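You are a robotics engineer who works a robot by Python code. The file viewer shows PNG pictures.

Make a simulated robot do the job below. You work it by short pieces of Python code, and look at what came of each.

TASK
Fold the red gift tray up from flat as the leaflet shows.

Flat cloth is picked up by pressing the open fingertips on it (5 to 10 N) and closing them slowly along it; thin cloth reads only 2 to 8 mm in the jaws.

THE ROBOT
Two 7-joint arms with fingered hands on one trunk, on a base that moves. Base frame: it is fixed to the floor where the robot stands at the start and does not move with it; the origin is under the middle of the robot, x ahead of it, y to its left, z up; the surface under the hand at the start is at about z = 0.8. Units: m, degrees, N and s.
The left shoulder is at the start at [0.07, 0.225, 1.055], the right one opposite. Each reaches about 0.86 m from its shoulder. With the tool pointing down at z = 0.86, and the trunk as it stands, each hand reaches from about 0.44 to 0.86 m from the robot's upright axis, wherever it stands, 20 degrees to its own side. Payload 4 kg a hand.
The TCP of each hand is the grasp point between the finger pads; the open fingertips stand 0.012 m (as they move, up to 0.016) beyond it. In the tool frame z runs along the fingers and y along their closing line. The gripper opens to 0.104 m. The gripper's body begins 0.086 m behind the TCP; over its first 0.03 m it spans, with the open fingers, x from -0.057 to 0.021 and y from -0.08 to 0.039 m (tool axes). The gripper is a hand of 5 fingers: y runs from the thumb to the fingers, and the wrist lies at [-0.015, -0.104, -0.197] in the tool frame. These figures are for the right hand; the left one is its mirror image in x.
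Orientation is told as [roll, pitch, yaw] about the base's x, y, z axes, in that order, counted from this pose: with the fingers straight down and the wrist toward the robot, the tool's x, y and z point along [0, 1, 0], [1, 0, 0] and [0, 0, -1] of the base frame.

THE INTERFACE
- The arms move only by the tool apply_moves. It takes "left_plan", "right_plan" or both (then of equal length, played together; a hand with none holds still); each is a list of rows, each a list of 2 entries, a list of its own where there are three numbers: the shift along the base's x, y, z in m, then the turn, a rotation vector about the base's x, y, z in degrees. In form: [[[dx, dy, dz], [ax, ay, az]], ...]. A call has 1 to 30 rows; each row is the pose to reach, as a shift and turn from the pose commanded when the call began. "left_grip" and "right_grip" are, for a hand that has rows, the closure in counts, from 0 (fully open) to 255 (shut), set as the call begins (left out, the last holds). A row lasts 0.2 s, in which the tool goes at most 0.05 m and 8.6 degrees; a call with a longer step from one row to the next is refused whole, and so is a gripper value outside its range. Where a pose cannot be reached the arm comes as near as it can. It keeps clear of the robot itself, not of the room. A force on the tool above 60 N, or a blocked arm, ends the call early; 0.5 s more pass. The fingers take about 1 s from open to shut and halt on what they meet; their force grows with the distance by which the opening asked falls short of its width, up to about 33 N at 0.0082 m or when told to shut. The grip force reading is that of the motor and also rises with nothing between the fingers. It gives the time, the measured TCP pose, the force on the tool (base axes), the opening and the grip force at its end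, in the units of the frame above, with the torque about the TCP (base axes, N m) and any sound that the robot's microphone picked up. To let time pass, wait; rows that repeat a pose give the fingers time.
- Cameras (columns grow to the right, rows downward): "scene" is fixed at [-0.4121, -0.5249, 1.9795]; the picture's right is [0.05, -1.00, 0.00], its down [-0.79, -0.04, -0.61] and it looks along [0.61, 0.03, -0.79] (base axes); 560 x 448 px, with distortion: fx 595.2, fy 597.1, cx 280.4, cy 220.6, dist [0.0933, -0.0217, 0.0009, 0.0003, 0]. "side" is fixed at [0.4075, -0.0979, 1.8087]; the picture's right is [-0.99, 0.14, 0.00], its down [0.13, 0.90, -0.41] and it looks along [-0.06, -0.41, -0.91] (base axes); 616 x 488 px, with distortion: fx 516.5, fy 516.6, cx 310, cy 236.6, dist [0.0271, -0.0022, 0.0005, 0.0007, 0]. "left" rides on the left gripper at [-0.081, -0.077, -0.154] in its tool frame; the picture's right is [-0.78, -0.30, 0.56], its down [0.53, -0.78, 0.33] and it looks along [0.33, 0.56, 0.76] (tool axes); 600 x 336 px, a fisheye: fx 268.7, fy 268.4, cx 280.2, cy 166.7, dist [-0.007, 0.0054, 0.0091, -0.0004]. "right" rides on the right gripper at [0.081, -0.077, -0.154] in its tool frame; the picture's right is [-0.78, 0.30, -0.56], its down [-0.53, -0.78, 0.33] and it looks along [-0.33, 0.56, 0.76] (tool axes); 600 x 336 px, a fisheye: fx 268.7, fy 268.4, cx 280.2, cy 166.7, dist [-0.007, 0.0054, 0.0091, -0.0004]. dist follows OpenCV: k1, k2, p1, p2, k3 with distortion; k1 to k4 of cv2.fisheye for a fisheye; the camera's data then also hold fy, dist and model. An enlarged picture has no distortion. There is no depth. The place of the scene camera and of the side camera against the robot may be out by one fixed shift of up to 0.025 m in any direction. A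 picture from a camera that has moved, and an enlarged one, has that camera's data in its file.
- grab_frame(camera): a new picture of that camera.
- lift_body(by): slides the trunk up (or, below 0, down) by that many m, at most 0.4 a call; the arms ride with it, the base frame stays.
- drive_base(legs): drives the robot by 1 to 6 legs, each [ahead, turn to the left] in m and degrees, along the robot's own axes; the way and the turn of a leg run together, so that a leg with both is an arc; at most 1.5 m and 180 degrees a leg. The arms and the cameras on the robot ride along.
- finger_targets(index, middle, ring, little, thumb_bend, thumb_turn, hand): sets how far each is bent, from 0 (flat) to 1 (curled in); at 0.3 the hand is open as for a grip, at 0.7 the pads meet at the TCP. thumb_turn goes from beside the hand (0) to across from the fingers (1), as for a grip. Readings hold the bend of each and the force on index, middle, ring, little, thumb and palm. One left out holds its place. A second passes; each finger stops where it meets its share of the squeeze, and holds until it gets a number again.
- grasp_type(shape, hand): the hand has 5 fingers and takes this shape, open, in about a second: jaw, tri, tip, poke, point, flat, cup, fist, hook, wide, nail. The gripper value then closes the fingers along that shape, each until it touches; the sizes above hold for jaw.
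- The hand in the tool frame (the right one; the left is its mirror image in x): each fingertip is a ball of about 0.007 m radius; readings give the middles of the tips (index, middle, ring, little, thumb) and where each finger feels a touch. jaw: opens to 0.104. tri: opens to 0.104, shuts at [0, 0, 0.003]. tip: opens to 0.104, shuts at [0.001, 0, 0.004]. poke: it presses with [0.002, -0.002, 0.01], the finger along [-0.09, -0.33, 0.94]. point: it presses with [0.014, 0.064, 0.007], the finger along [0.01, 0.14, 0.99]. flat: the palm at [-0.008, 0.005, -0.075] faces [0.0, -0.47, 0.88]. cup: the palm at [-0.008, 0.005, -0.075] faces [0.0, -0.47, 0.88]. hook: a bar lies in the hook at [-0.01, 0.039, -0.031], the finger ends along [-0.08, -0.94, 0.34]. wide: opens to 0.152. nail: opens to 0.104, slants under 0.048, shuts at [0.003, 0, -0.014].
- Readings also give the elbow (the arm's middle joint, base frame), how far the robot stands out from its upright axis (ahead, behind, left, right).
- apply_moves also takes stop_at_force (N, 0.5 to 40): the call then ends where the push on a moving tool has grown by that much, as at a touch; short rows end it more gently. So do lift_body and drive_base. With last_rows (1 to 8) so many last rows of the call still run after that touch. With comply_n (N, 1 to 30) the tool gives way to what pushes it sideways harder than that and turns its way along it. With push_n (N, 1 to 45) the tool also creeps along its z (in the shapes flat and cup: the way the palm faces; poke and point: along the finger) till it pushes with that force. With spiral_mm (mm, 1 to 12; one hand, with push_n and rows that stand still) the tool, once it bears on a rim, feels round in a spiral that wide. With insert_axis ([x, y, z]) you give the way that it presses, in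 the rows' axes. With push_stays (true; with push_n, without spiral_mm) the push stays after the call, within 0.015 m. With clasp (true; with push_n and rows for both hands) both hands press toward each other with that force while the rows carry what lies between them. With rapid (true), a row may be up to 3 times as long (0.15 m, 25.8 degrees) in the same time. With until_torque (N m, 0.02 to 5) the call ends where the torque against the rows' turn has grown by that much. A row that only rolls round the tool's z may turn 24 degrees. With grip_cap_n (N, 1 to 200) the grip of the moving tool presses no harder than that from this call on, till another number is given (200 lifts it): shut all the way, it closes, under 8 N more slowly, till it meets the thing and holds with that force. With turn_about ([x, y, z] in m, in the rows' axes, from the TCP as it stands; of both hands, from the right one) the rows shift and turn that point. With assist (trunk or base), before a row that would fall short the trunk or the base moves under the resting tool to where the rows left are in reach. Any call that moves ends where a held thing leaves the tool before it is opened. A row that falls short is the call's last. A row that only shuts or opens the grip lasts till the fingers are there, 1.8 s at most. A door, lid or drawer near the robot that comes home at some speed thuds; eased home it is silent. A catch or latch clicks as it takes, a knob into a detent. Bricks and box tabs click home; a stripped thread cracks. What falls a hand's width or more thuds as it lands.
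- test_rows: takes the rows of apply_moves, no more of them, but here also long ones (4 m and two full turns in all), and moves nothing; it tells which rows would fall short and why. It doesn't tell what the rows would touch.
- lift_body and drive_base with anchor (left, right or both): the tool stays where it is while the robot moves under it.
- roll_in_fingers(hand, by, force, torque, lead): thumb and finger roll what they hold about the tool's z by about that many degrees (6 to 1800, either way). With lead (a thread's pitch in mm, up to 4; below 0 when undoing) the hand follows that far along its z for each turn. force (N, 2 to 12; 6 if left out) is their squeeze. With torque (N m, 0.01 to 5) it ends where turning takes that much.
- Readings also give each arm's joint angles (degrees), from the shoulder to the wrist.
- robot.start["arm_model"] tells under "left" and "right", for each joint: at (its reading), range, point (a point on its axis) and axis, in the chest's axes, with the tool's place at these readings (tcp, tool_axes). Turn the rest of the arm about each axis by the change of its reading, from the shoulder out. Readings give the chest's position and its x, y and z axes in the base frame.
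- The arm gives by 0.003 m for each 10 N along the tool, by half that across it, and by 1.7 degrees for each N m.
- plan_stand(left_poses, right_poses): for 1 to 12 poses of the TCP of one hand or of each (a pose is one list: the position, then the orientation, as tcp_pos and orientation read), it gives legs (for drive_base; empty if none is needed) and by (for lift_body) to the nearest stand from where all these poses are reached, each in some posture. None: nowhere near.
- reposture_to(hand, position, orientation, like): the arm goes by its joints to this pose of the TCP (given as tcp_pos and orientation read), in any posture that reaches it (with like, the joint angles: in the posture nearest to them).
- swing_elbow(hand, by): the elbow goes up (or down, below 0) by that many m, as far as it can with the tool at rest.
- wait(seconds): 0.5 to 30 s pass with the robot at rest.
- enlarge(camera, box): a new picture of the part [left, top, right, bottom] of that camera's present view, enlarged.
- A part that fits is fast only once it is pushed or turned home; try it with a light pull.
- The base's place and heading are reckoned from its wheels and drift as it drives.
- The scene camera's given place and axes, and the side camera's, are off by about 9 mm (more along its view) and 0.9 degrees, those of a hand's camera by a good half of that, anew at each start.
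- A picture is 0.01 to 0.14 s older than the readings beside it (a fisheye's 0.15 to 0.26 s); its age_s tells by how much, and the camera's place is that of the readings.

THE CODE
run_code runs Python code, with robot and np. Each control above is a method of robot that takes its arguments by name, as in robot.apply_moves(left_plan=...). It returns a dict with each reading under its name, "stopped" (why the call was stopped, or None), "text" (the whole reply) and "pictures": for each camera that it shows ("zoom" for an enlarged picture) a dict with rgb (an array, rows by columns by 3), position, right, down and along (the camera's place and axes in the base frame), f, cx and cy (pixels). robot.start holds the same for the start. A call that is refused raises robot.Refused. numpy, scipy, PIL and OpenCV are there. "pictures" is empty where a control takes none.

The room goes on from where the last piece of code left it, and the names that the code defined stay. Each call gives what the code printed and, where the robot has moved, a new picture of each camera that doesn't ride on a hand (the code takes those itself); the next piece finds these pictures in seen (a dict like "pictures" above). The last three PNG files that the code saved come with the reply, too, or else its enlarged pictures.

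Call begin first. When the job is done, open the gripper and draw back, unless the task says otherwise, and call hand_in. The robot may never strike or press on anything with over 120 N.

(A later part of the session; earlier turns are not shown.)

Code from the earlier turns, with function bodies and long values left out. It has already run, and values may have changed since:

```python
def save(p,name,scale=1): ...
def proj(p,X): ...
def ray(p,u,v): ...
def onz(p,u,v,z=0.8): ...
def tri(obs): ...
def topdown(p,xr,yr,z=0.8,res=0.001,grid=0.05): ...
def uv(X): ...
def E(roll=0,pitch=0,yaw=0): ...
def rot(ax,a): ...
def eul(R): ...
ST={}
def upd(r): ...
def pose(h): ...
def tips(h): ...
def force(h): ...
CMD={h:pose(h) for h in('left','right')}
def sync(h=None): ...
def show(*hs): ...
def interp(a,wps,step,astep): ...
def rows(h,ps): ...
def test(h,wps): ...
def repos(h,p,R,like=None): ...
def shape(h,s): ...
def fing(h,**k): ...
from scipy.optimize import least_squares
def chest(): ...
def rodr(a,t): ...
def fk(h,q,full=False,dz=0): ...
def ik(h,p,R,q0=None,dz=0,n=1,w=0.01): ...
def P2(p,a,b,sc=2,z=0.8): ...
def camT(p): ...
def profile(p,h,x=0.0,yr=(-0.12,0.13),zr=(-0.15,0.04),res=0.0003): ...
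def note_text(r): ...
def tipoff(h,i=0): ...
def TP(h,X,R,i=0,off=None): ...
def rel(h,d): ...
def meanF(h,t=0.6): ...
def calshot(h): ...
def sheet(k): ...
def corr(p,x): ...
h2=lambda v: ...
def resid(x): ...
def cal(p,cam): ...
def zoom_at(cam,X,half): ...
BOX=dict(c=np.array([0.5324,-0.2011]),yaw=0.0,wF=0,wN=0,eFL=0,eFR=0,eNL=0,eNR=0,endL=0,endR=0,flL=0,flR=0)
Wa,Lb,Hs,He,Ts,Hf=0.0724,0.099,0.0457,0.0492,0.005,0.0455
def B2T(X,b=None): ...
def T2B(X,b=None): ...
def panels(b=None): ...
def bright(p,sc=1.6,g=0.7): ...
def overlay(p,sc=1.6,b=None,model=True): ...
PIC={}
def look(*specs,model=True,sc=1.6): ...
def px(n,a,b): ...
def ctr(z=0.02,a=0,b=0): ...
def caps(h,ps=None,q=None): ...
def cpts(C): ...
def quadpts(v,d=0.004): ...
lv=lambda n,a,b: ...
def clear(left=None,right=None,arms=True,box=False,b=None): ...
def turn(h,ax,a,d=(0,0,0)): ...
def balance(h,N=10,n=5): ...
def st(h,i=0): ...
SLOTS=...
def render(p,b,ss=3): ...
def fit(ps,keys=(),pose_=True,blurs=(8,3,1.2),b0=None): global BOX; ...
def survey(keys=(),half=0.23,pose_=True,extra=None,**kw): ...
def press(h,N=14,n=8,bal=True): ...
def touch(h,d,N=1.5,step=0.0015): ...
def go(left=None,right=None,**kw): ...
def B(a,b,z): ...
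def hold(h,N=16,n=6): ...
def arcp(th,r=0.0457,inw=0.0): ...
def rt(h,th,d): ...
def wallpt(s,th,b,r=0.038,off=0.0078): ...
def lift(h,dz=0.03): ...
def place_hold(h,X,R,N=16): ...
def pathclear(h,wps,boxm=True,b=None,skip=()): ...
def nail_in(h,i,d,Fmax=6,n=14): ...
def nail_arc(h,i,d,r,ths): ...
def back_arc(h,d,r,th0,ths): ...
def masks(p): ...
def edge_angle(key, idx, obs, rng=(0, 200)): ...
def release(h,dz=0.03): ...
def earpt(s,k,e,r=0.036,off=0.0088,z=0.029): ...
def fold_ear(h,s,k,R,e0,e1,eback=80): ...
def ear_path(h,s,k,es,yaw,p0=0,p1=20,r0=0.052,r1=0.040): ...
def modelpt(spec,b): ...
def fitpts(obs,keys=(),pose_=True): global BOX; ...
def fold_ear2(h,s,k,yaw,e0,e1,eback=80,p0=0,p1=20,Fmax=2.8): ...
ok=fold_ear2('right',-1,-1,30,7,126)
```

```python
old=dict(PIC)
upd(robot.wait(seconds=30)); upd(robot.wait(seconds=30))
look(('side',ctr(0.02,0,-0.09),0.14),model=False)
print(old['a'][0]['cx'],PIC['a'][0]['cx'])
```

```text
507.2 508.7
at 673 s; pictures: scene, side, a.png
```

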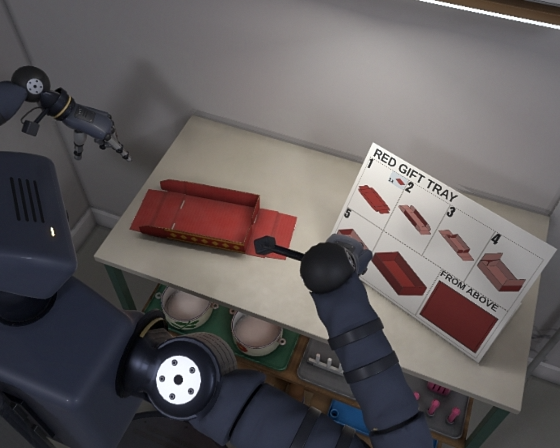

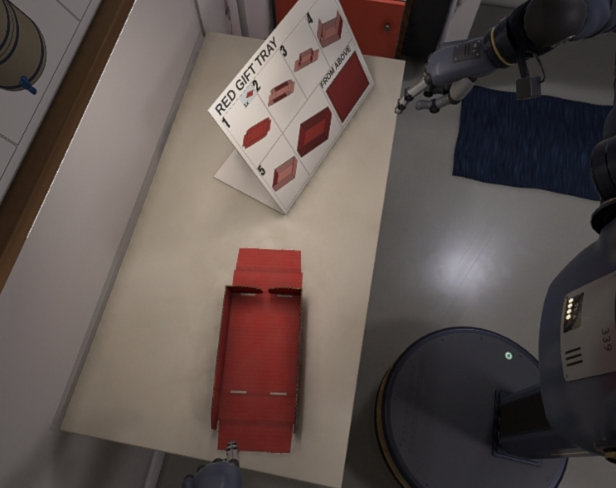

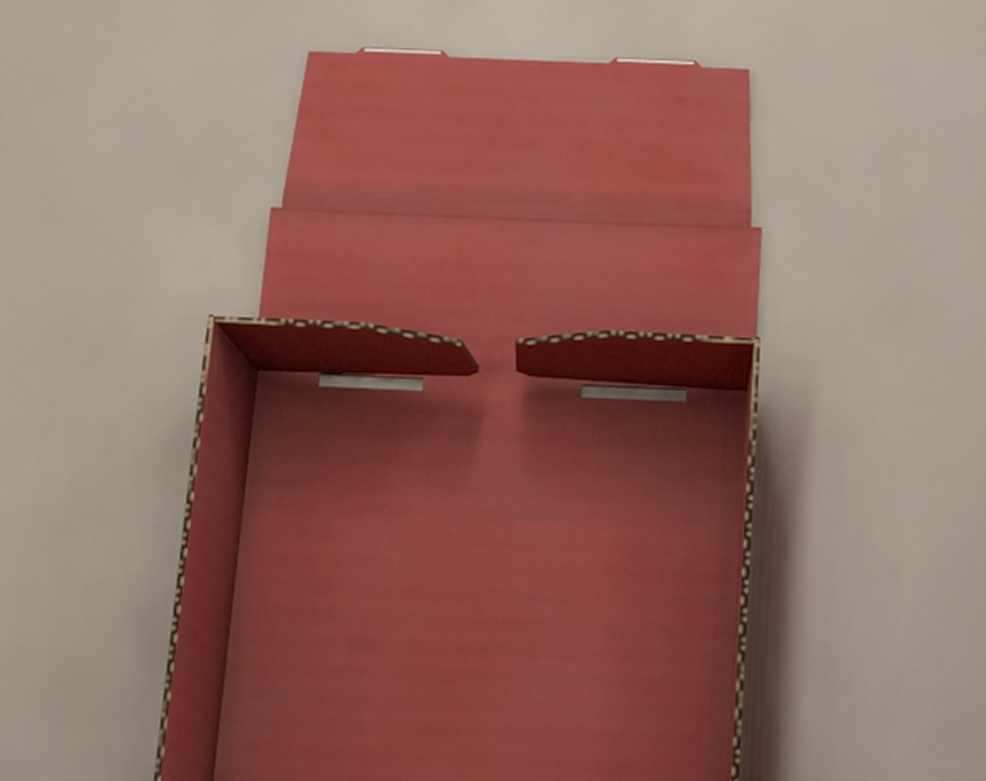

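```python
RB=rot('z',BOX['yaw'])
shape('right','tip'); go(right=[CMD['right']],right_grip=40,hold=8); print(ST['right_fingertips'])
shape('left','point'); upd(robot.wait(seconds=1.5)); print(ST['left_fingertips'])
Rh=RB@E(0,-0.5,80); Xh=B(-0.008,-0.02,0.012)
W=[((0.42,-0.38,1.05),E(0,0,40)),((Xh[0],Xh[1],0.92),Rh),(Xh+[0,0,0.01],Rh)]; res=pathclear('right',W); test('right',W)
assert res['leaf'][0]>0.03
go(right=W[:2]); show('right'); place_hold('right',Xh,Rh,N=12); print(clear())
```

```text
[[-0.0003, 0.0506, 0.0044], [-0.0085, -0.0039, -0.0474], [-0.0241, -0.0062, -0.0552], [-0.0374, -0.0089, -0.0625], [0.0007, -0.0524, 0.0024]]
[[-0.0144, 0.0588, 0.0022], [0.0102, -0.0071, -0.0572], [0.0251, -0.0102, -0.0623], [0.037, -0.0105, -0.0673], [-0.0175, 0.0311, -0.0277]]
path right 40 jm 0 {'table': (0.01, 'f0', 39)}
right every row is in reach
right fingertips at the last pose, as now bent (base frame): [[0.456, -0.293, 0.819], [0.445, -0.348, 0.869], [0.459, -0.357, 0.877], [0.47, -0.362, 0.884], [0.42, -0.39, 0.819]]
right p [ 0.5295 -0.1696  0.9197] e [ 0.1 -0.4 89.6] F [-0.5 -0.1 -0.2] ff [0.0, 0.0, 0.0, 0.1, 0.0, 0.1] q [81.4, 21.5, -92.6, 73.9, 110.8, -54.0, -47.4] idx [ 0.5301 -0.119   0.9157] th [ 0.5284 -0.222   0.9169]
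right holding [-0.7 -1.3 11.7] [7.4, 0.0, 0.1, 0.0, 4.3, 0.1] 12
{'left-leaf': ('f0', (0.495)), 'right-leaf': ('fore', (0.159)), 'hands': ('f0', 'palm', (0.169))}
at 695 s; pictures: scene, side
```

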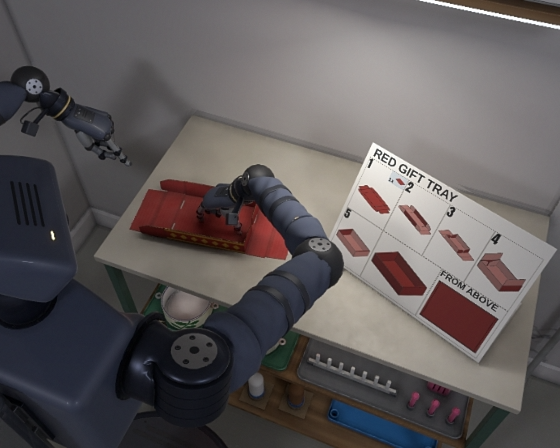

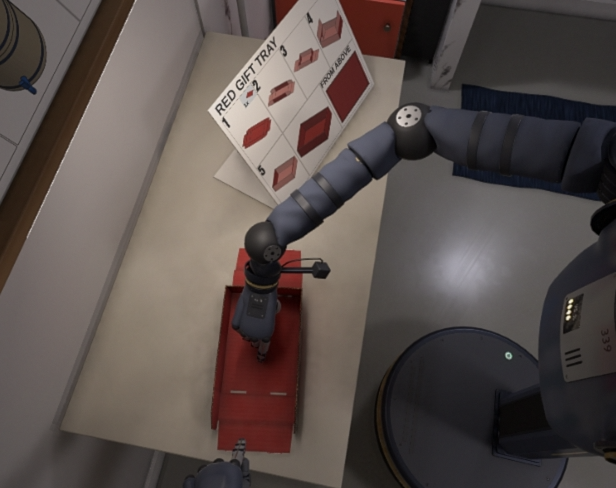

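```python
Rp=RB@E(0,20,-50); sync('left')
X0=wallpt(1,83,0.07,r=0.034,off=0.02)
W=[TP('left',X0+[0,0,0.07],Rp),TP('left',X0,Rp)]; res=pathclear('left',W); assert res['hand'][0]>0.012
go(left=W,step=0.02,hold=1); sync('left')
go(left=[TP('left',wallpt(1,84,0.07,r=0.034,off=0.009),Rp)],step=0.003); st('left')
for th in (88,91,94,97):
    go(left=[TP('left',wallpt(1,th,0.07,r=0.034,off=0.009),Rp)],step=0.002,hold=2); print(th,end=' '); st('left')
    if ST['left_finger forces'][0]>3: break
go(left=[TP('left',X0,Rp),TP('left',X0+[0.02,0.05,0.05],Rp)],step=0.008)
look(('side',ctr(0.02,0,0.09),0.14),('scene',ctr(0.02,0,0.05),0.15),('side',ctr(0.02,0,-0.09),0.14))
```

```text
path left 16 jm 43 {'table': (0.024, 'f0', 15)}
l tip [ 0.6066 -0.0659  0.8332] F [ 0.2  0.4 -1.1] ff [0.3, 0.0, 0.0, 0.0, 0.1, 0.1] 
88 l tip [ 0.6061 -0.0659  0.8342] F [ 0.3 -0.1  1.3] ff [0.2, 0.0, 0.0, 0.0, 0.1, 0.0] 
91 l tip [ 0.6062 -0.0688  0.8333] F [ 1.  -0.3 -0.3] ff [0.0, 0.1, 0.0, 0.1, 0.0, 0.1] 
94 l tip [ 0.6033 -0.0682  0.8348] F [-0.3 -0.6 -0.2] ff [0.3, 0.0, 0.0, 0.1, 0.0, 0.0] 
97 l tip [ 0.602  -0.0665  0.8347] F [ 0.1 -0.6 -0.7] ff [0.5, 0.1, 0.0, 0.0, 0.1, 0.0] [[-0.0177, 0.0589, 0.0007], None, None, None, None]
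at 708 s; pictures: scene, side, a.png, b.png, c.png
```

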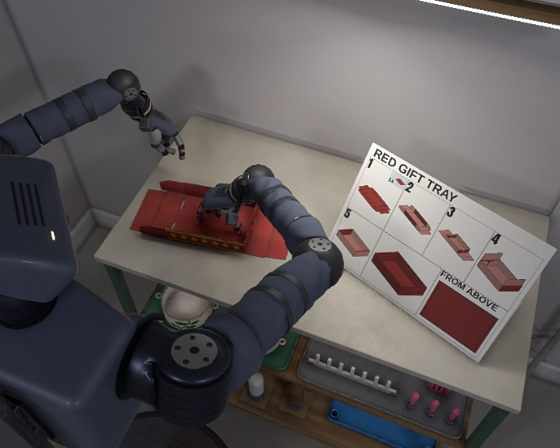

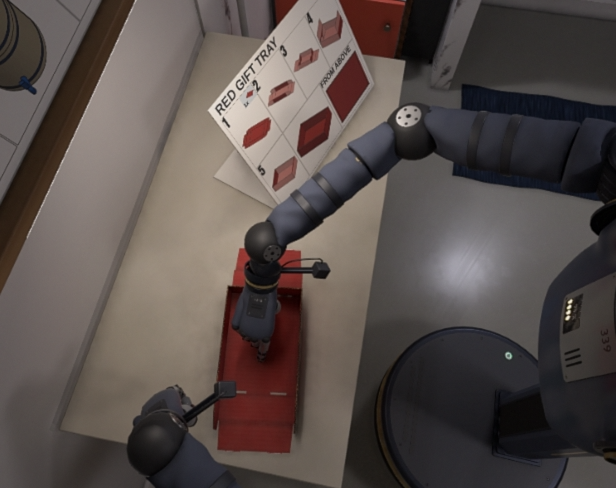

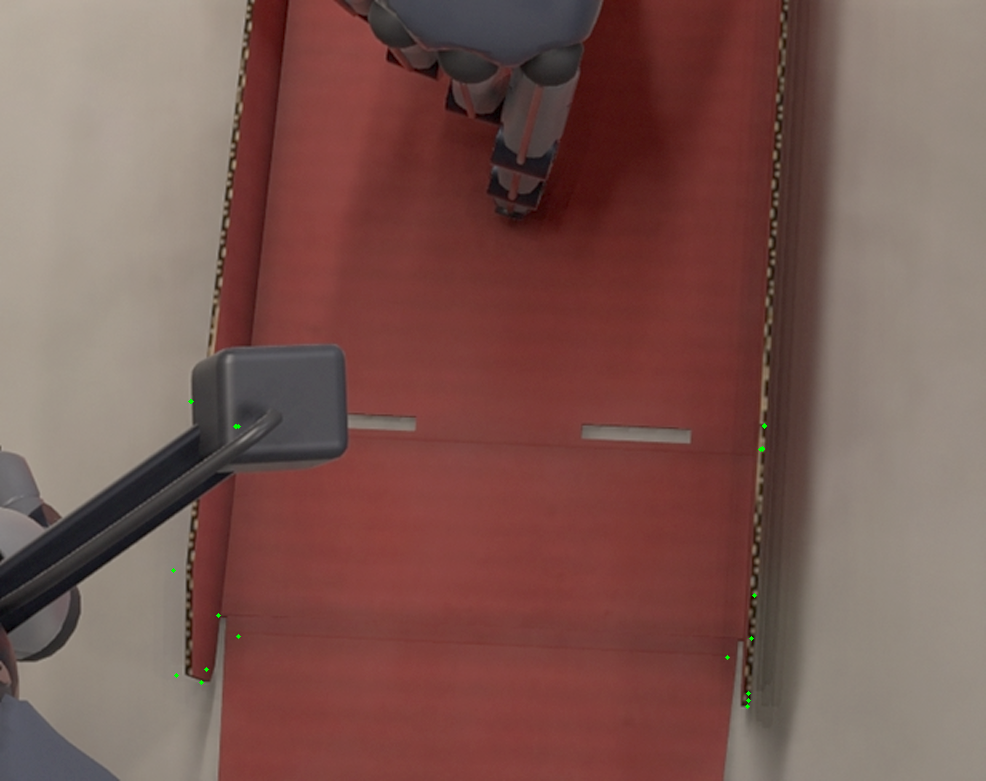

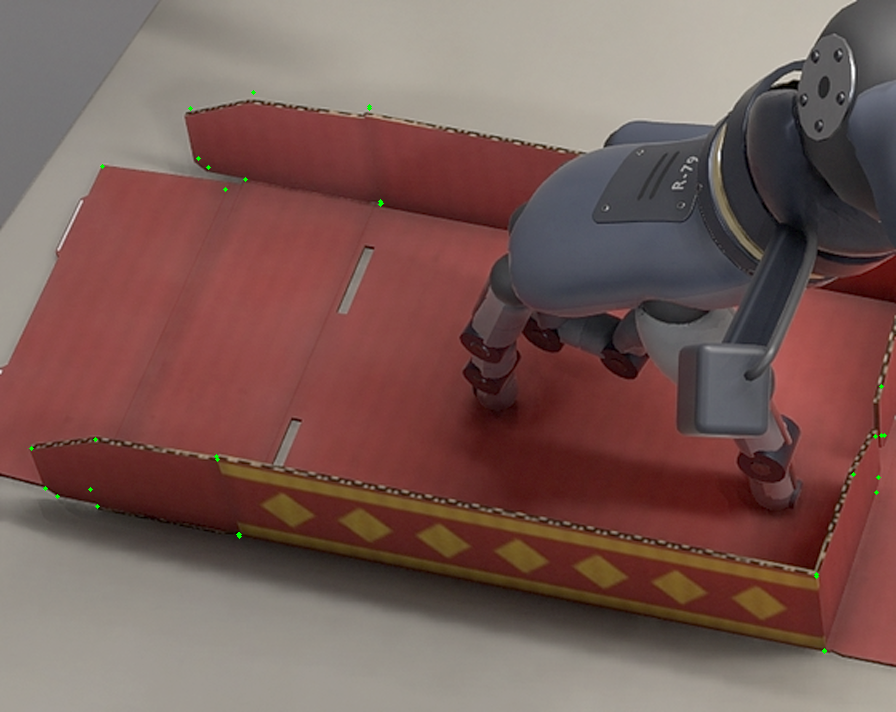

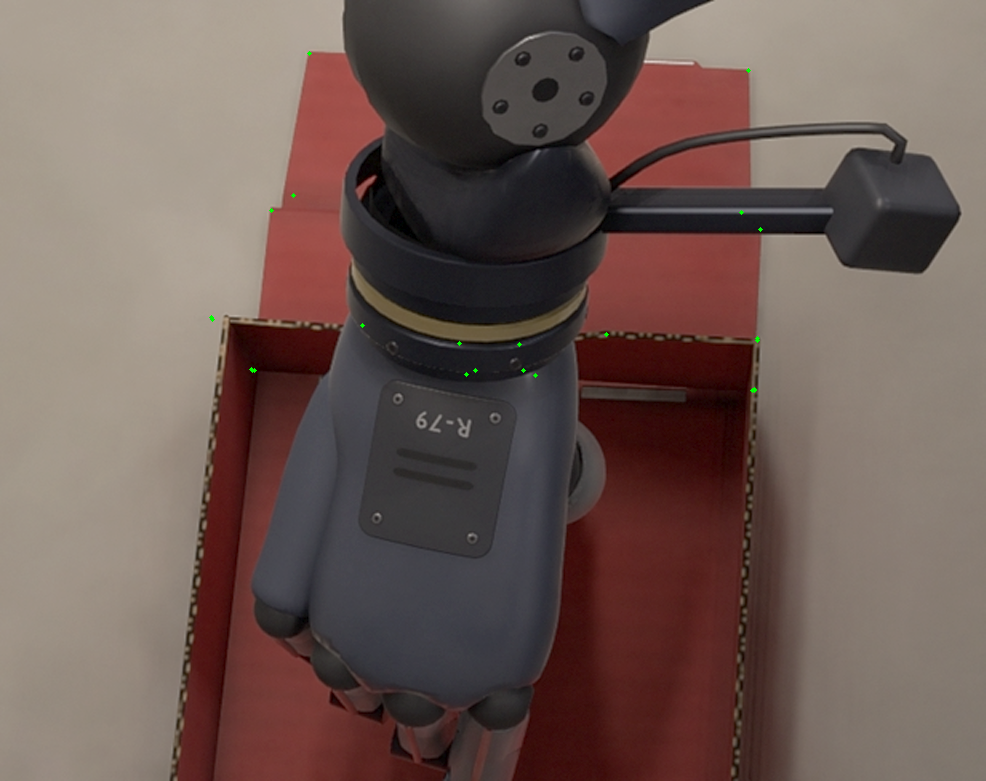

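```python
BOX['wF']=88.5
for s,nm,yaw,p0 in ((1,'eFL',-35,38),(-1,'eNL',-35,0)):
  for e in (0,25,50,75,100,125):
    x=ear_path('left',s,1,[e],yaw,p0,20)[0]; print(nm,e,clear(x,None,box=True,b={**BOX,nm:e})[30:],ik('left',*x)[0][2])
ok=fold_ear2('left',1,1,-35,0,125,p0=38,p1=20)
look(('side',ctr(0.02,0,0.09),0.16),('scene',ctr(0.02,0,0.05),0.15))
```

```text
eFL 0 , 'l:f0-eFL': 0.001, 'right-leaf': ('fore', (0.159)), 'hands': ('cam', 'palm', (0.122))} 35
eFL 25 , 'l:f0-eFL': 0.001, 'l:f0-endL': 0.004, 'l:f0-flL': 0.004, 'right-leaf': ('fore', (0.159)), 'hands': ('palm', 'palm', (0.114))} 35
eFL 50 , 'l:f0-eFL': 0.001, 'right-leaf': ('fore', (0.159)), 'hands': ('f0', 'f0', (0.096))} 41
eFL 75 l:f0-eFL': 0.001, 'right-leaf': ('fore', (0.159)), 'hands': ('f0', 'f0', (0.079))} 46
eFL 100  'l:f0-eFL': 0.001, 'right-leaf': ('fore', (0.159)), 'hands': ('f0', 'f0', (0.061))} 45
eFL 125  'l:f0-eFL': 0.001, 'right-leaf': ('fore', (0.159)), 'hands': ('f0', 'f0', (0.048))} 45
eNL 0  'l:f0-eNL': 0.0, 'right-leaf': ('fore', (0.159)), 'hands': ('f0', 'f0', (0.127))} 18
eNL 25  'l:f0-eNL': 0.0, 'l:f0-endL': 0.004, 'l:f0-flL': 0.004, 'right-leaf': ('fore', (0.159)), 'hands': ('f0', 'f0', (0.115))} 22
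eNL 50  'l:f0-eNL': 0.0, 'right-leaf': ('fore', (0.159)), 'hands': ('f0', 'f0', (0.096))} 28
eNL 75  'l:f0-eNL': 0.001, 'right-leaf': ('fore', (0.159)), 'hands': ('f0', 'f0', (0.078))} 35
eNL 100  'l:f0-eNL': 0.001, 'right-leaf': ('fore', (0.159)), 'hands': ('f0', 'f0', (0.06))} 37
eNL 125  'l:f0-eNL': 0.001, 'right-leaf': ('fore', (0.159)), 'hands': ('f0', 'f0', (0.046))} 37
path left 8 jm 31 {'table': (0.005, 'f0', 7), 'eFL': (0.008, 'thumb', 7)}
0 [-0.2 -0.2  0.3] 0.0; 10 [1.6 0.4 0.1] 0.2; 20 [0.3 1.1 0.4] 0.3; 30 [-0.8  0.  -0.8] 0.3; 40 [-0.2  1.3 -0.4] 0.2; 50 [0.9 0.5 0.3] 0.5; 60 [ 0.6  0.7 -0.4] 0.5; 70 [0.2 0.7 0.1] 0.6; 80 [0.1 0.1 0.4] 0.4; 90 [-0.5  0.4  0.1] 0.4; 100 [0.  0.8 0.5] 0.4; 110 [-0.1  0.4  0.3] 0.4; 120 [-0.7  0.8  0.3] 0.3; 125 [-0.5  1.4 -0.4] 0.4; l tip [ 0.551  -0.0311  0.8313] F [-0.6 -0.3  0.5] ff [0.0, 0.0, 0.1, 0.0, 0.0, 0.0]
at 732 s; pictures: scene, side, a.png, b.png
```

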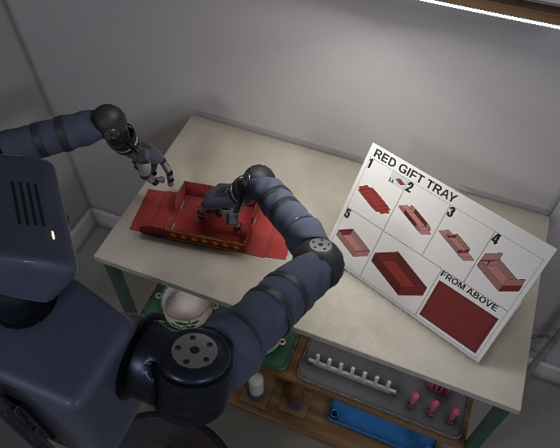

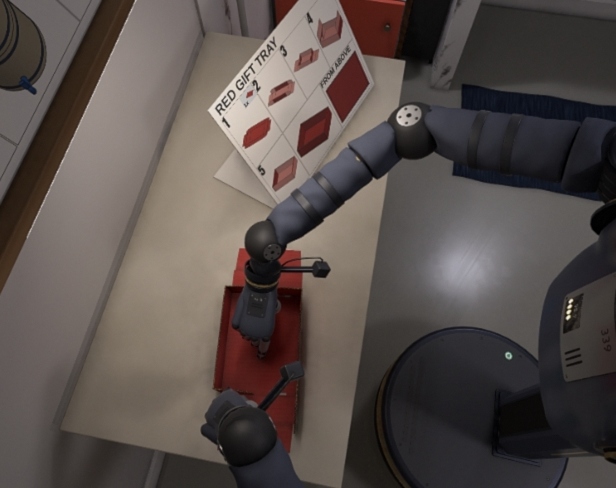

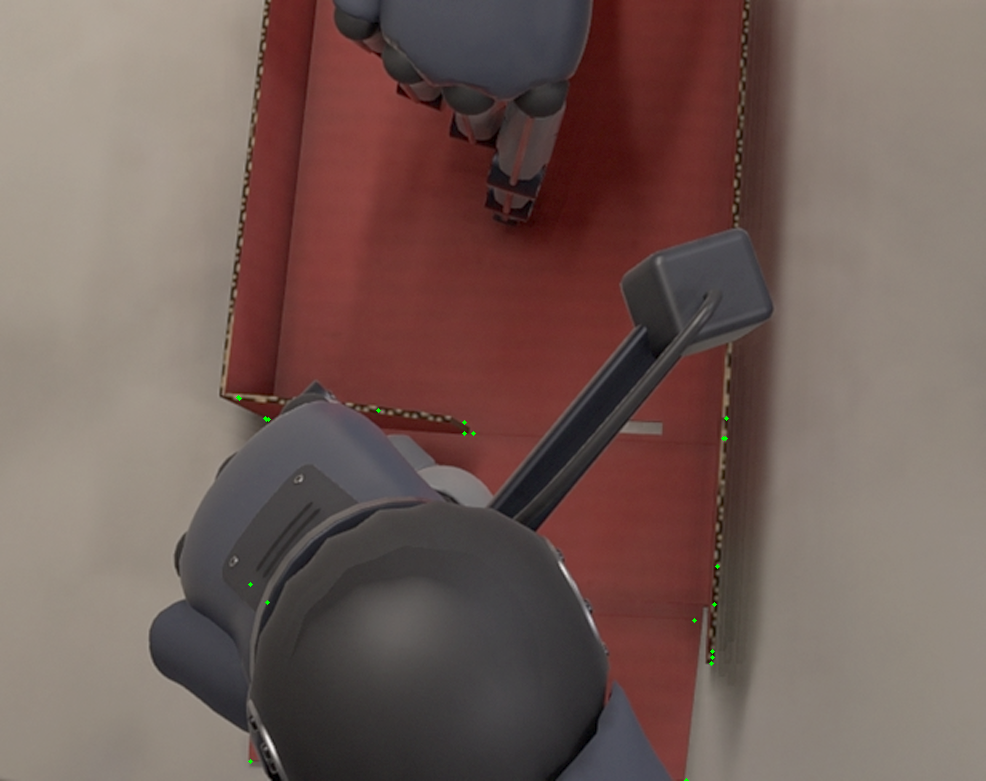

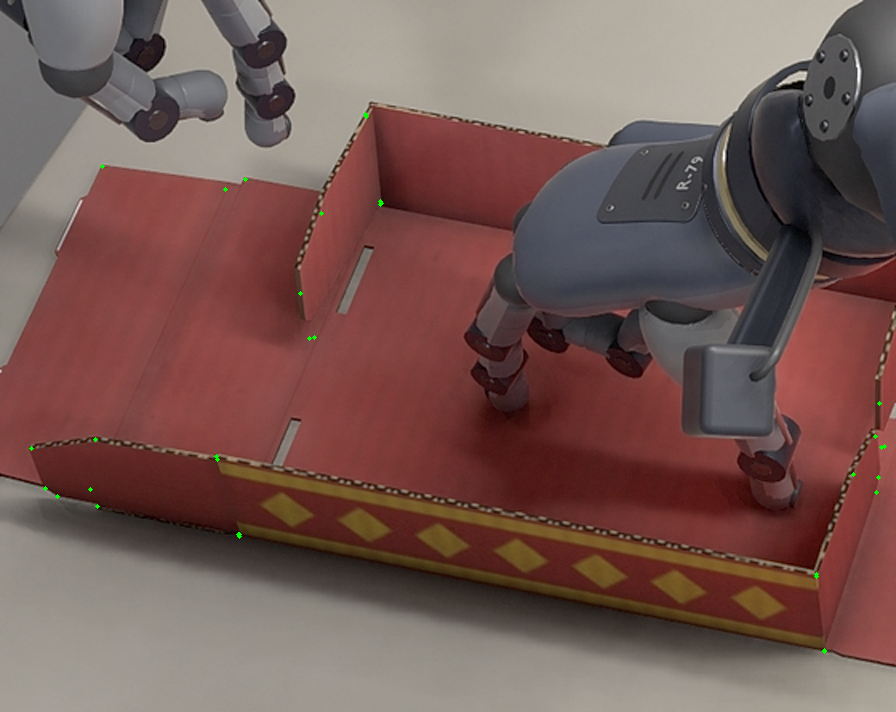

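```python
BOX['wF']=81.5
ok=fold_ear2('left',-1,1,-45,0,125,p0=0,p1=20,eback=74)
# nudge both side walls upright
def nudge(h,s,b,R,th0,th1):
    X0=wallpt(s,th0,b,r=0.034,off=0.02); z=max(tips(h)[0][2],0.885)
    W=[TP(h,(X0[0],X0[1],z),R),TP(h,X0,R)]; res=pathclear(h,W); assert res['hand'][0]>0.012
    go(**{h:W},step=0.02,hold=1); sync(h)
    go(**{h:[TP(h,wallpt(s,t,b,r=0.034,off=0.009),R) for t in (th0,(th0+th1)/2,th1)]},step=0.002,hold=3); st(h)
    go(**{h:[TP(h,X0,R),TP(h,X0+[0,0,0.055],R)]},step=0.008)
if ok:
    nudge('left',1,0.07,RB@E(0,20,-50),81,97); BOX['wF']=88.5
    go(left=[((0.47,0.10,0.93),RB@E(0,10,-70))])
look(('side',ctr(0.02,0,0.09),0.16),('scene',ctr(0.02,0,0.05),0.15))
```

```text
path left 16 jm 13 {'table': (0.005, 'f0', 15)}
0 [ 0.1 -0.1 -0.2] 0.0; 10 [ 0.2 -0.3 -0.1] 0.2; 20 [-0.6  0.2  0.4] 0.4; 30 [-0.4 -0.5  0.7] 0.4; 40 [ 0.5  0.4 -0.5] 0.4; 50 [ 0.  -0.4 -0.4] 0.4; 60 [ 0.2 -1.1 -0.2] 0.4; 70 [-0.1 -0.4 -0.5] 0.3; 80 [0.4 0.7 0.2] 0.4; 90 [-0.7  0.5  0.1] 0.4; 100 [-0.4 -0.1 -0.2] 0.3; 110 [ 0.1 -0.2  0.3] 0.6; 120 [0.3 0.5 0.2] 0.5; 125 [-0.4  1.2 -0.5] 0.5; l tip [ 0.4807 -0.0391  0.8307] F [-0.3 -0.6 -0.3] ff [0.1, 0.0, 0.1, 0.1, 0.1, 0.1] 
path left 14 jm 37 {'hand': (0.059, 'f0/palm', 4), 'table': (0.023, 'f0', 13)}
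l tip [ 0.5997 -0.0688  0.8343] F [ 0.9  0.2 -0.2] ff [1.4, 0.0, 0.1, 0.0, 0.0, 0.1] [[-0.0183, 0.06, 0.0011], None, None, None, None]
at 768 s; pictures: scene, side, a.png, b.png
```

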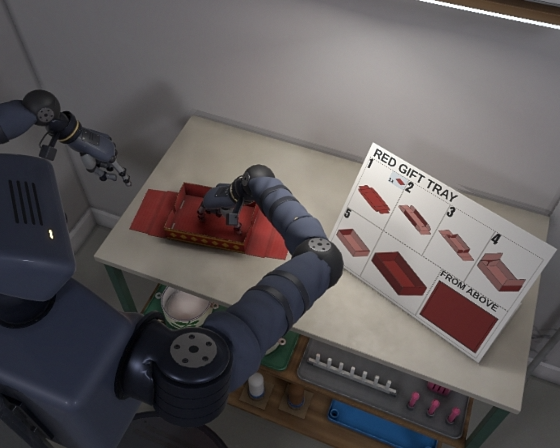

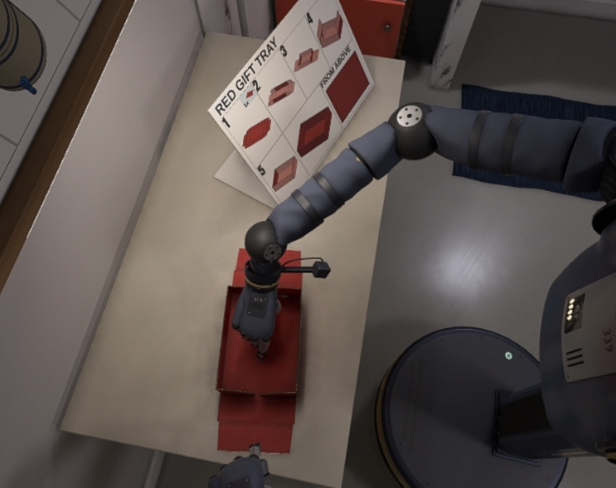

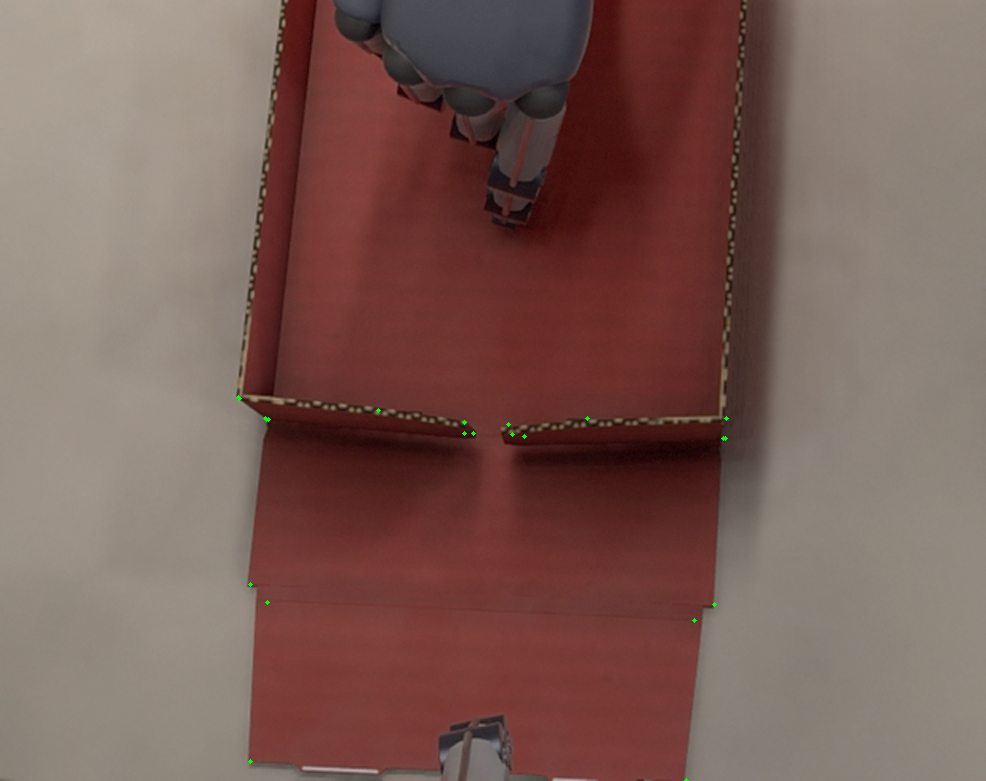

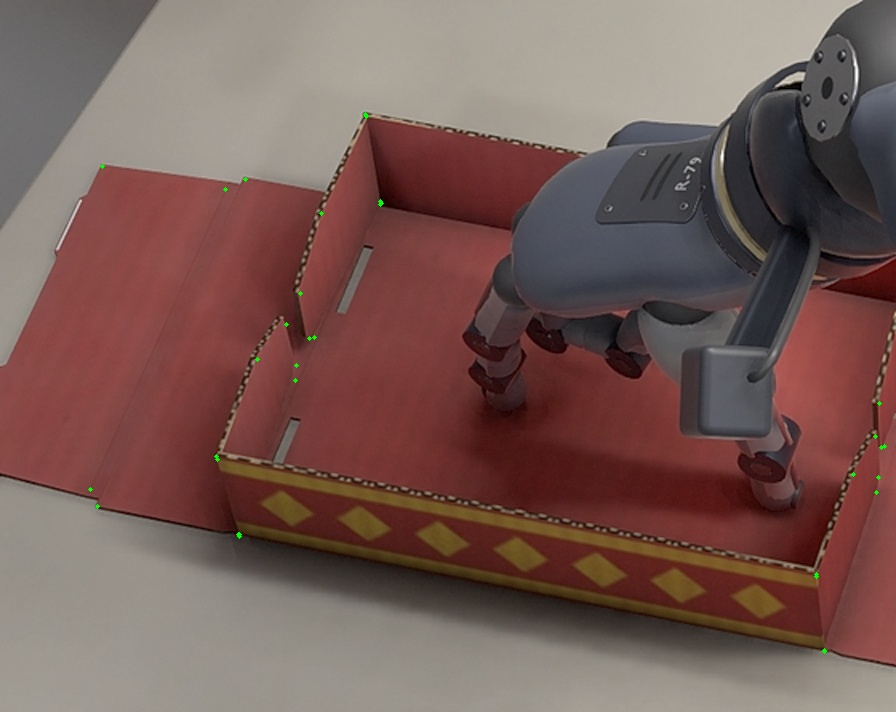

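```python
BOX['wN']=89.5; BOX['eNL']=85.; BOX['eFL']=88.
shape('left','nail'); go(left=[CMD['left']],hold=9,left_grip=130); print(ST['left_fingertips']); sync('left')
RB=rot('z',BOX['yaw']); Rn=RB@E(0,-4.5,-90); Ltip=Lb+He+Ts+Hf
X=B(-0.0,Ltip+0.012,0.014)
W=[TP('left',X+[0,0,0.07],Rn,4),TP('left',X,Rn,4)]; res=pathclear('left',W); print(X)
go(left=W,step=0.02,hold=2); sync('left'); show('left'); st('right')
ok=nail_in('left',4,-RB[:,1],Fmax=5.5); st('right')
look(('left',tips('left')[4],0.04),('scene',tips('left')[4],0.1),model=False)
```

```text
[[-0.0012, 0.0319, -0.0122], [0.0087, -0.0039, -0.0469], [0.0254, -0.0077, -0.0551], [0.0356, -0.0084, -0.0619], [-0.0011, -0.0338, -0.014]]
path left 12 jm 45 {'table': (0.005, 'thumb', 11)}
[0.50066161 0.05819934 0.814     ]
left p [0.5065 0.0229 0.8028] e [ -0.   -4.7 -80.5] F [ 0.3  0.5 -0.2] ff [0.0, 0.0, 0.0, 0.0, 0.0, 0.0] q [48.7, 45.5, -62.3, 77.2, 102.1, -59.0, -67.3] idx [ 0.5104 -0.0077  0.8176] th [0.4997 0.0571 0.814 ]
r tip [ 0.5304 -0.1203  0.8086] F [ 0.5 -1.5 12.6] ff [8.3, 0.1, 0.0, 0.0, 3.4, 0.0] [[0.0021, 0.0536, 0.0092], None, None, None, [0.0024, -0.0558, 0.0101]]
  B [-0.0011  0.21    0.008 ] F 1.8 3.4 [0.0, 0.1, 0.0, 0.1, 4.0, 0.0]
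  B [1.000e-04 2.052e-01 8.100e-03] F 1.3 3.0 [0.0, 0.0, 0.0, 0.0, 3.3, 0.0]
  B [0.0003 0.2042 0.0081] F 2.4 3.6 [0.0, 0.0, 0.1, 0.1, 3.4, 0.0]
  B [-0.0013  0.2009  0.0069] F 1.4 3.1 [0.1, 0.0, 0.1, 0.0, 3.9, 0.1]
  B [-0.0014  0.2033  0.008 ] F 3.9 3.7 [0.0, 0.0, 0.0, 0.0, 5.7, 0.1]
  B [-0.0021  0.2035  0.0086] F 5.0 3.0 [0.0, 0.1, 0.1, 0.0, 6.9, 0.0]
  B [-0.002   0.2036  0.0081] F 6.7 2.2 [0.1, 0.1, 0.0, 0.1, 8.5, 0.0]
r tip [ 0.5306 -0.1218  0.8074] F [ 0.2 -3.2 12.5] ff [9.8, 0.0, 0.1, 0.0, 3.1, 0.0] [[0.0024, 0.0536, 0.0106], None, None, None, [0.0022, -0.0559, 0.0104]]
at 784 s; pictures: scene, side, a.png, b.png
```

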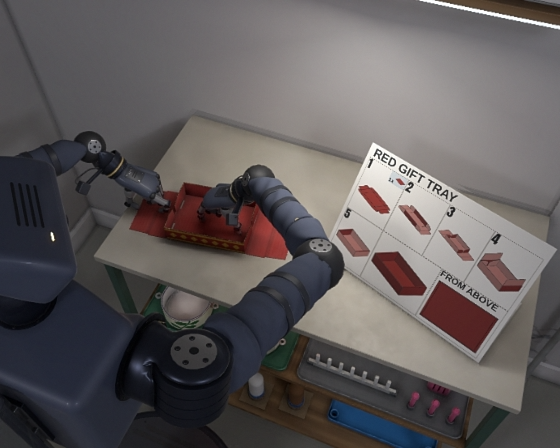

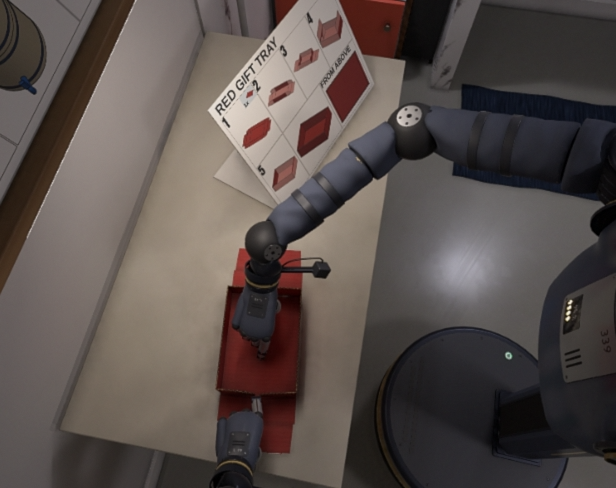

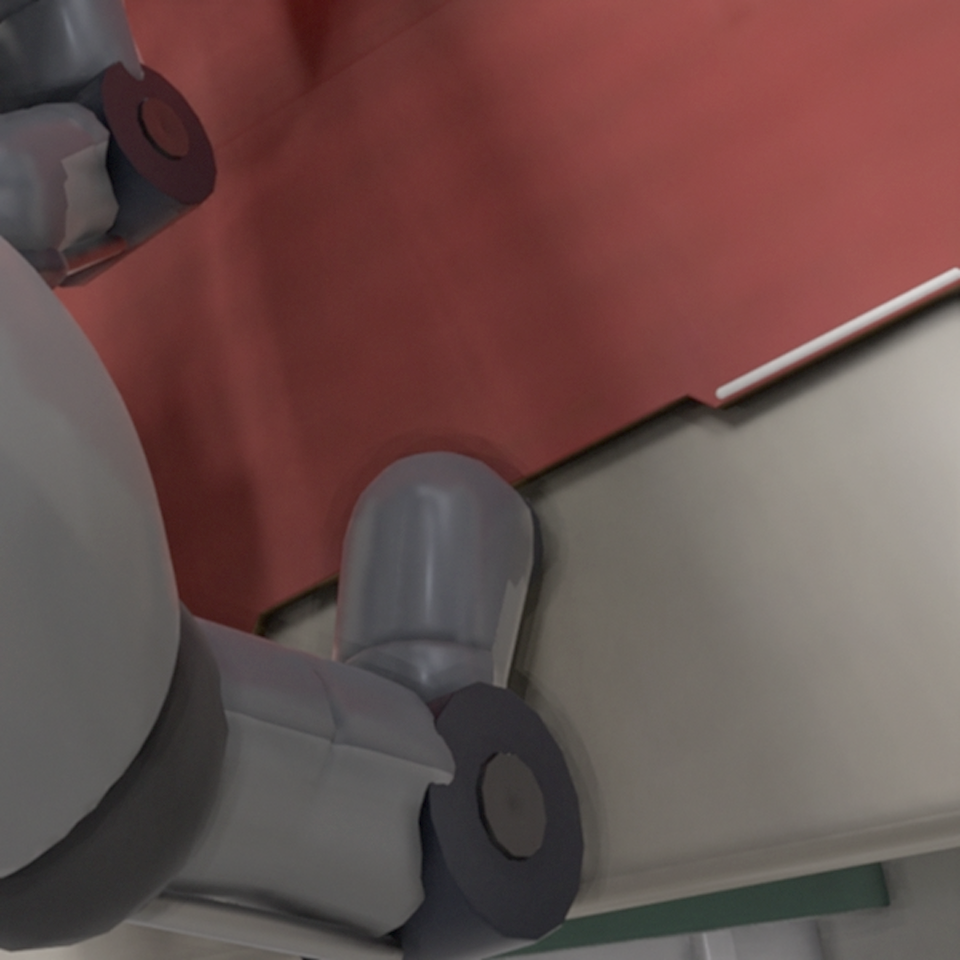

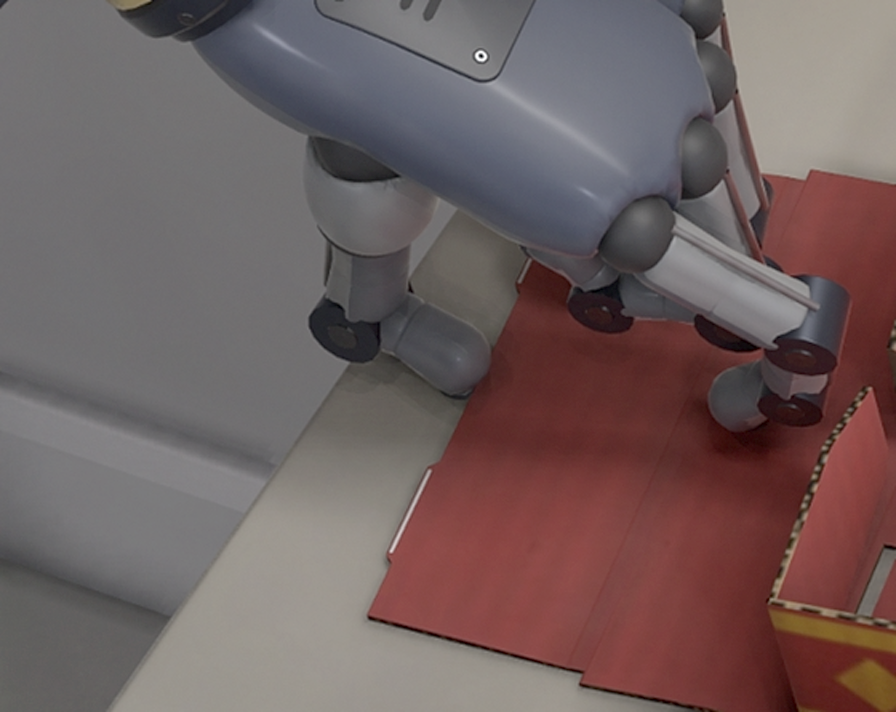

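```python
ok=nail_arc('left',4,-RB[:,1],0.0495,(3,6,10,15,20,26,32,39,46,53,60,67,73)); print(ok); st('right'); print(clear())
look(('scene',B(0,0.15,0.03),0.12),('side',B(0,0.15,0.03),0.14))
```

```text
th 3 rad 6.9 tan -0.4 [0.0005 0.2014 0.0097] [0.1, 0.0, 0.0, 0.1, 6.7, 0.0]
  th 6 rad 4.9 tan -0.8 [-0.0018  0.2001  0.0133] [0.0, 0.1, 0.0, 0.1, 4.9, 0.0]
  th 10 rad 5.9 tan -0.5 [-0.0011  0.2003  0.0153] [0.0, 0.0, 0.0, 0.0, 5.5, 0.0]
  th 15 rad 5.2 tan -1.6 [-0.0007  0.2011  0.0199] [0.0, 0.0, 0.0, 0.1, 4.7, 0.0]
  th 20 rad 6.5 tan -1.3 [-0.0011  0.198   0.0243] [0.1, 0.0, 0.1, 0.0, 6.0, 0.0]
  th 26 rad 3.9 tan -1.3 [-0.0004  0.197   0.0294] [0.0, 0.0, 0.1, 0.1, 5.0, 0.0]
  th 32 rad 4.2 tan -1.2 [-0.0005  0.1936  0.0344] [0.0, 0.0, 0.0, 0.0, 4.7, 0.0]
  th 39 rad 6.2 tan -1.0 [-0.001   0.1898  0.0395] [0.0, 0.1, 0.0, 0.1, 5.6, 0.0]
  th 46 rad 2.8 tan -1.5 [-0.0006  0.184   0.0444] [0.0, 0.1, 0.1, 0.0, 4.7, 0.0]
  th 53 rad 3.1 tan -1.2 [-0.0018  0.1794  0.046 ] [0.0, 0.1, 0.0, 0.1, 5.0, 0.0]
  th 60 rad 1.6 tan -1.3 [-0.0018  0.1734  0.0515] [0.0, 0.1, 0.0, 0.0, 3.1, 0.0]
  th 67 rad 2.1 tan -1.3 [-0.0025  0.1681  0.053 ] [0.0, 0.1, 0.0, 0.1, 2.7, 0.0]
  th 73 rad 1.5 tan -1.3 [-0.0009  0.1627  0.0556] [0.0, 0.1, 0.0, 0.0, 2.5, 0.1]
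True
r tip [ 0.5309 -0.1213  0.807 ] F [-0.6 -2.5 11.2] ff [8.2, 0.0, 0.0, 0.0, 3.0, 0.0] [[0.0022, 0.0541, 0.0101], None, None, None, [0.002, -0.0574, 0.0102]]
{'left-leaf': ('f0', (0.361)), 'right-leaf': ('fore', (0.159)), 'hands': ('f0', 'palm', (0.036))}
at 799 s; pictures: scene, side, a.png, b.png
```

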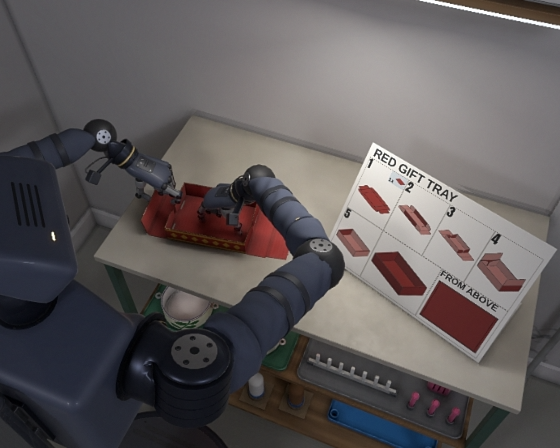

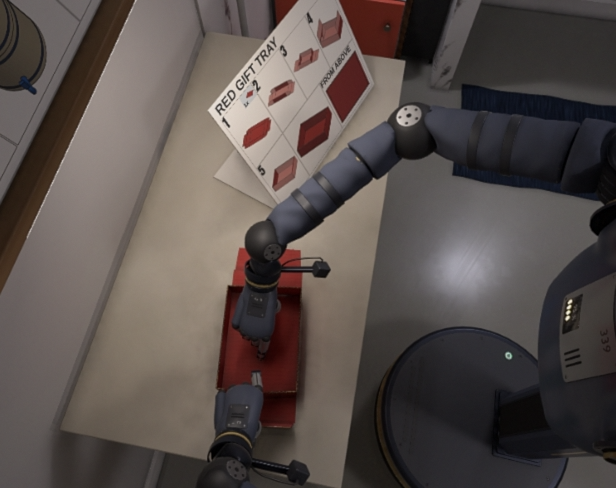

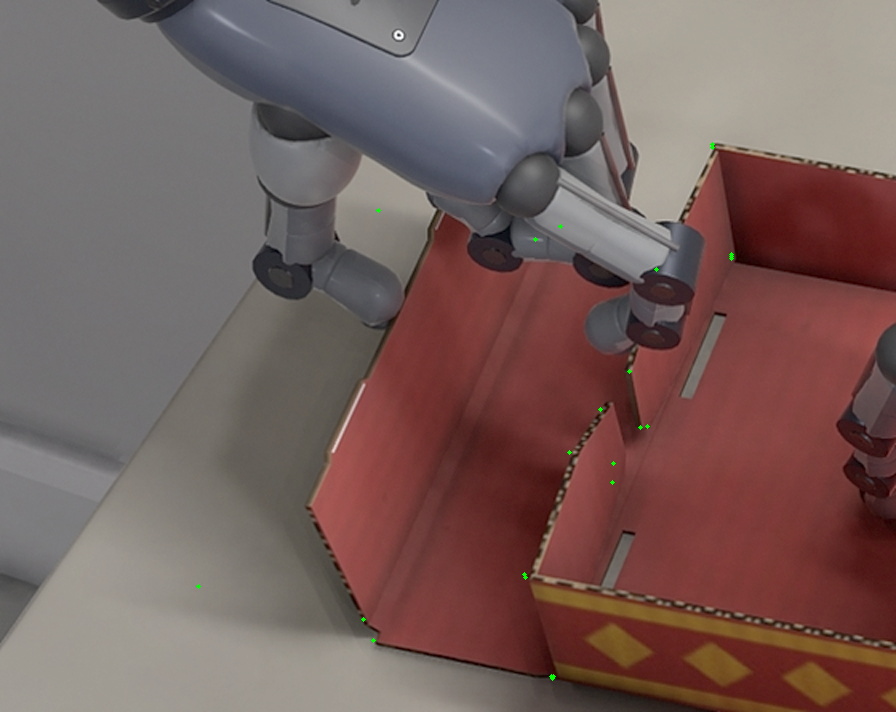

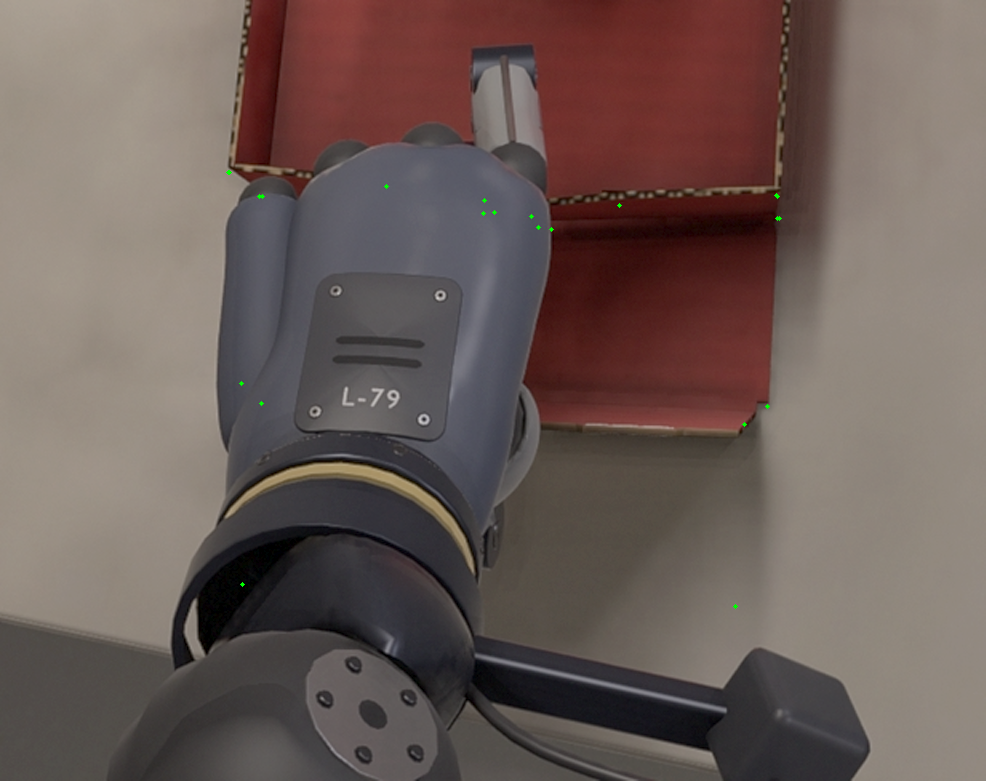

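```python
back_arc('left',-RB[:,1],0.0495,73,(62,50,40,32)); st('left',4)
go(left=[rel('left',RB[:,1]*0.010),rel('left',RB[:,1]*0.016+[0,0,0.02]),rel('left',RB[:,1]*0.05+[0,0,0.06])],step=0.006,hold=1); sync('left')
shape('left','point'); upd(robot.wait(seconds=1.5)); print(ST['left_fingertips'][0])
BOX['flL']=33.
look(('scene',B(0,0.15,0.03),0.12),('side',B(0,0.15,0.03),0.14))
```

```text
l tip [0.5028 0.0392 0.8348] F [-0.5  2.7  3.4] ff [0.1, 0.0, 0.1, 0.0, 4.0, 0.0] [None, None, None, None, [-0.001, -0.0282, -0.0079]]
[-0.0152, 0.0616, -0.0006]
at 810 s; pictures: scene, side, a.png, b.png
```

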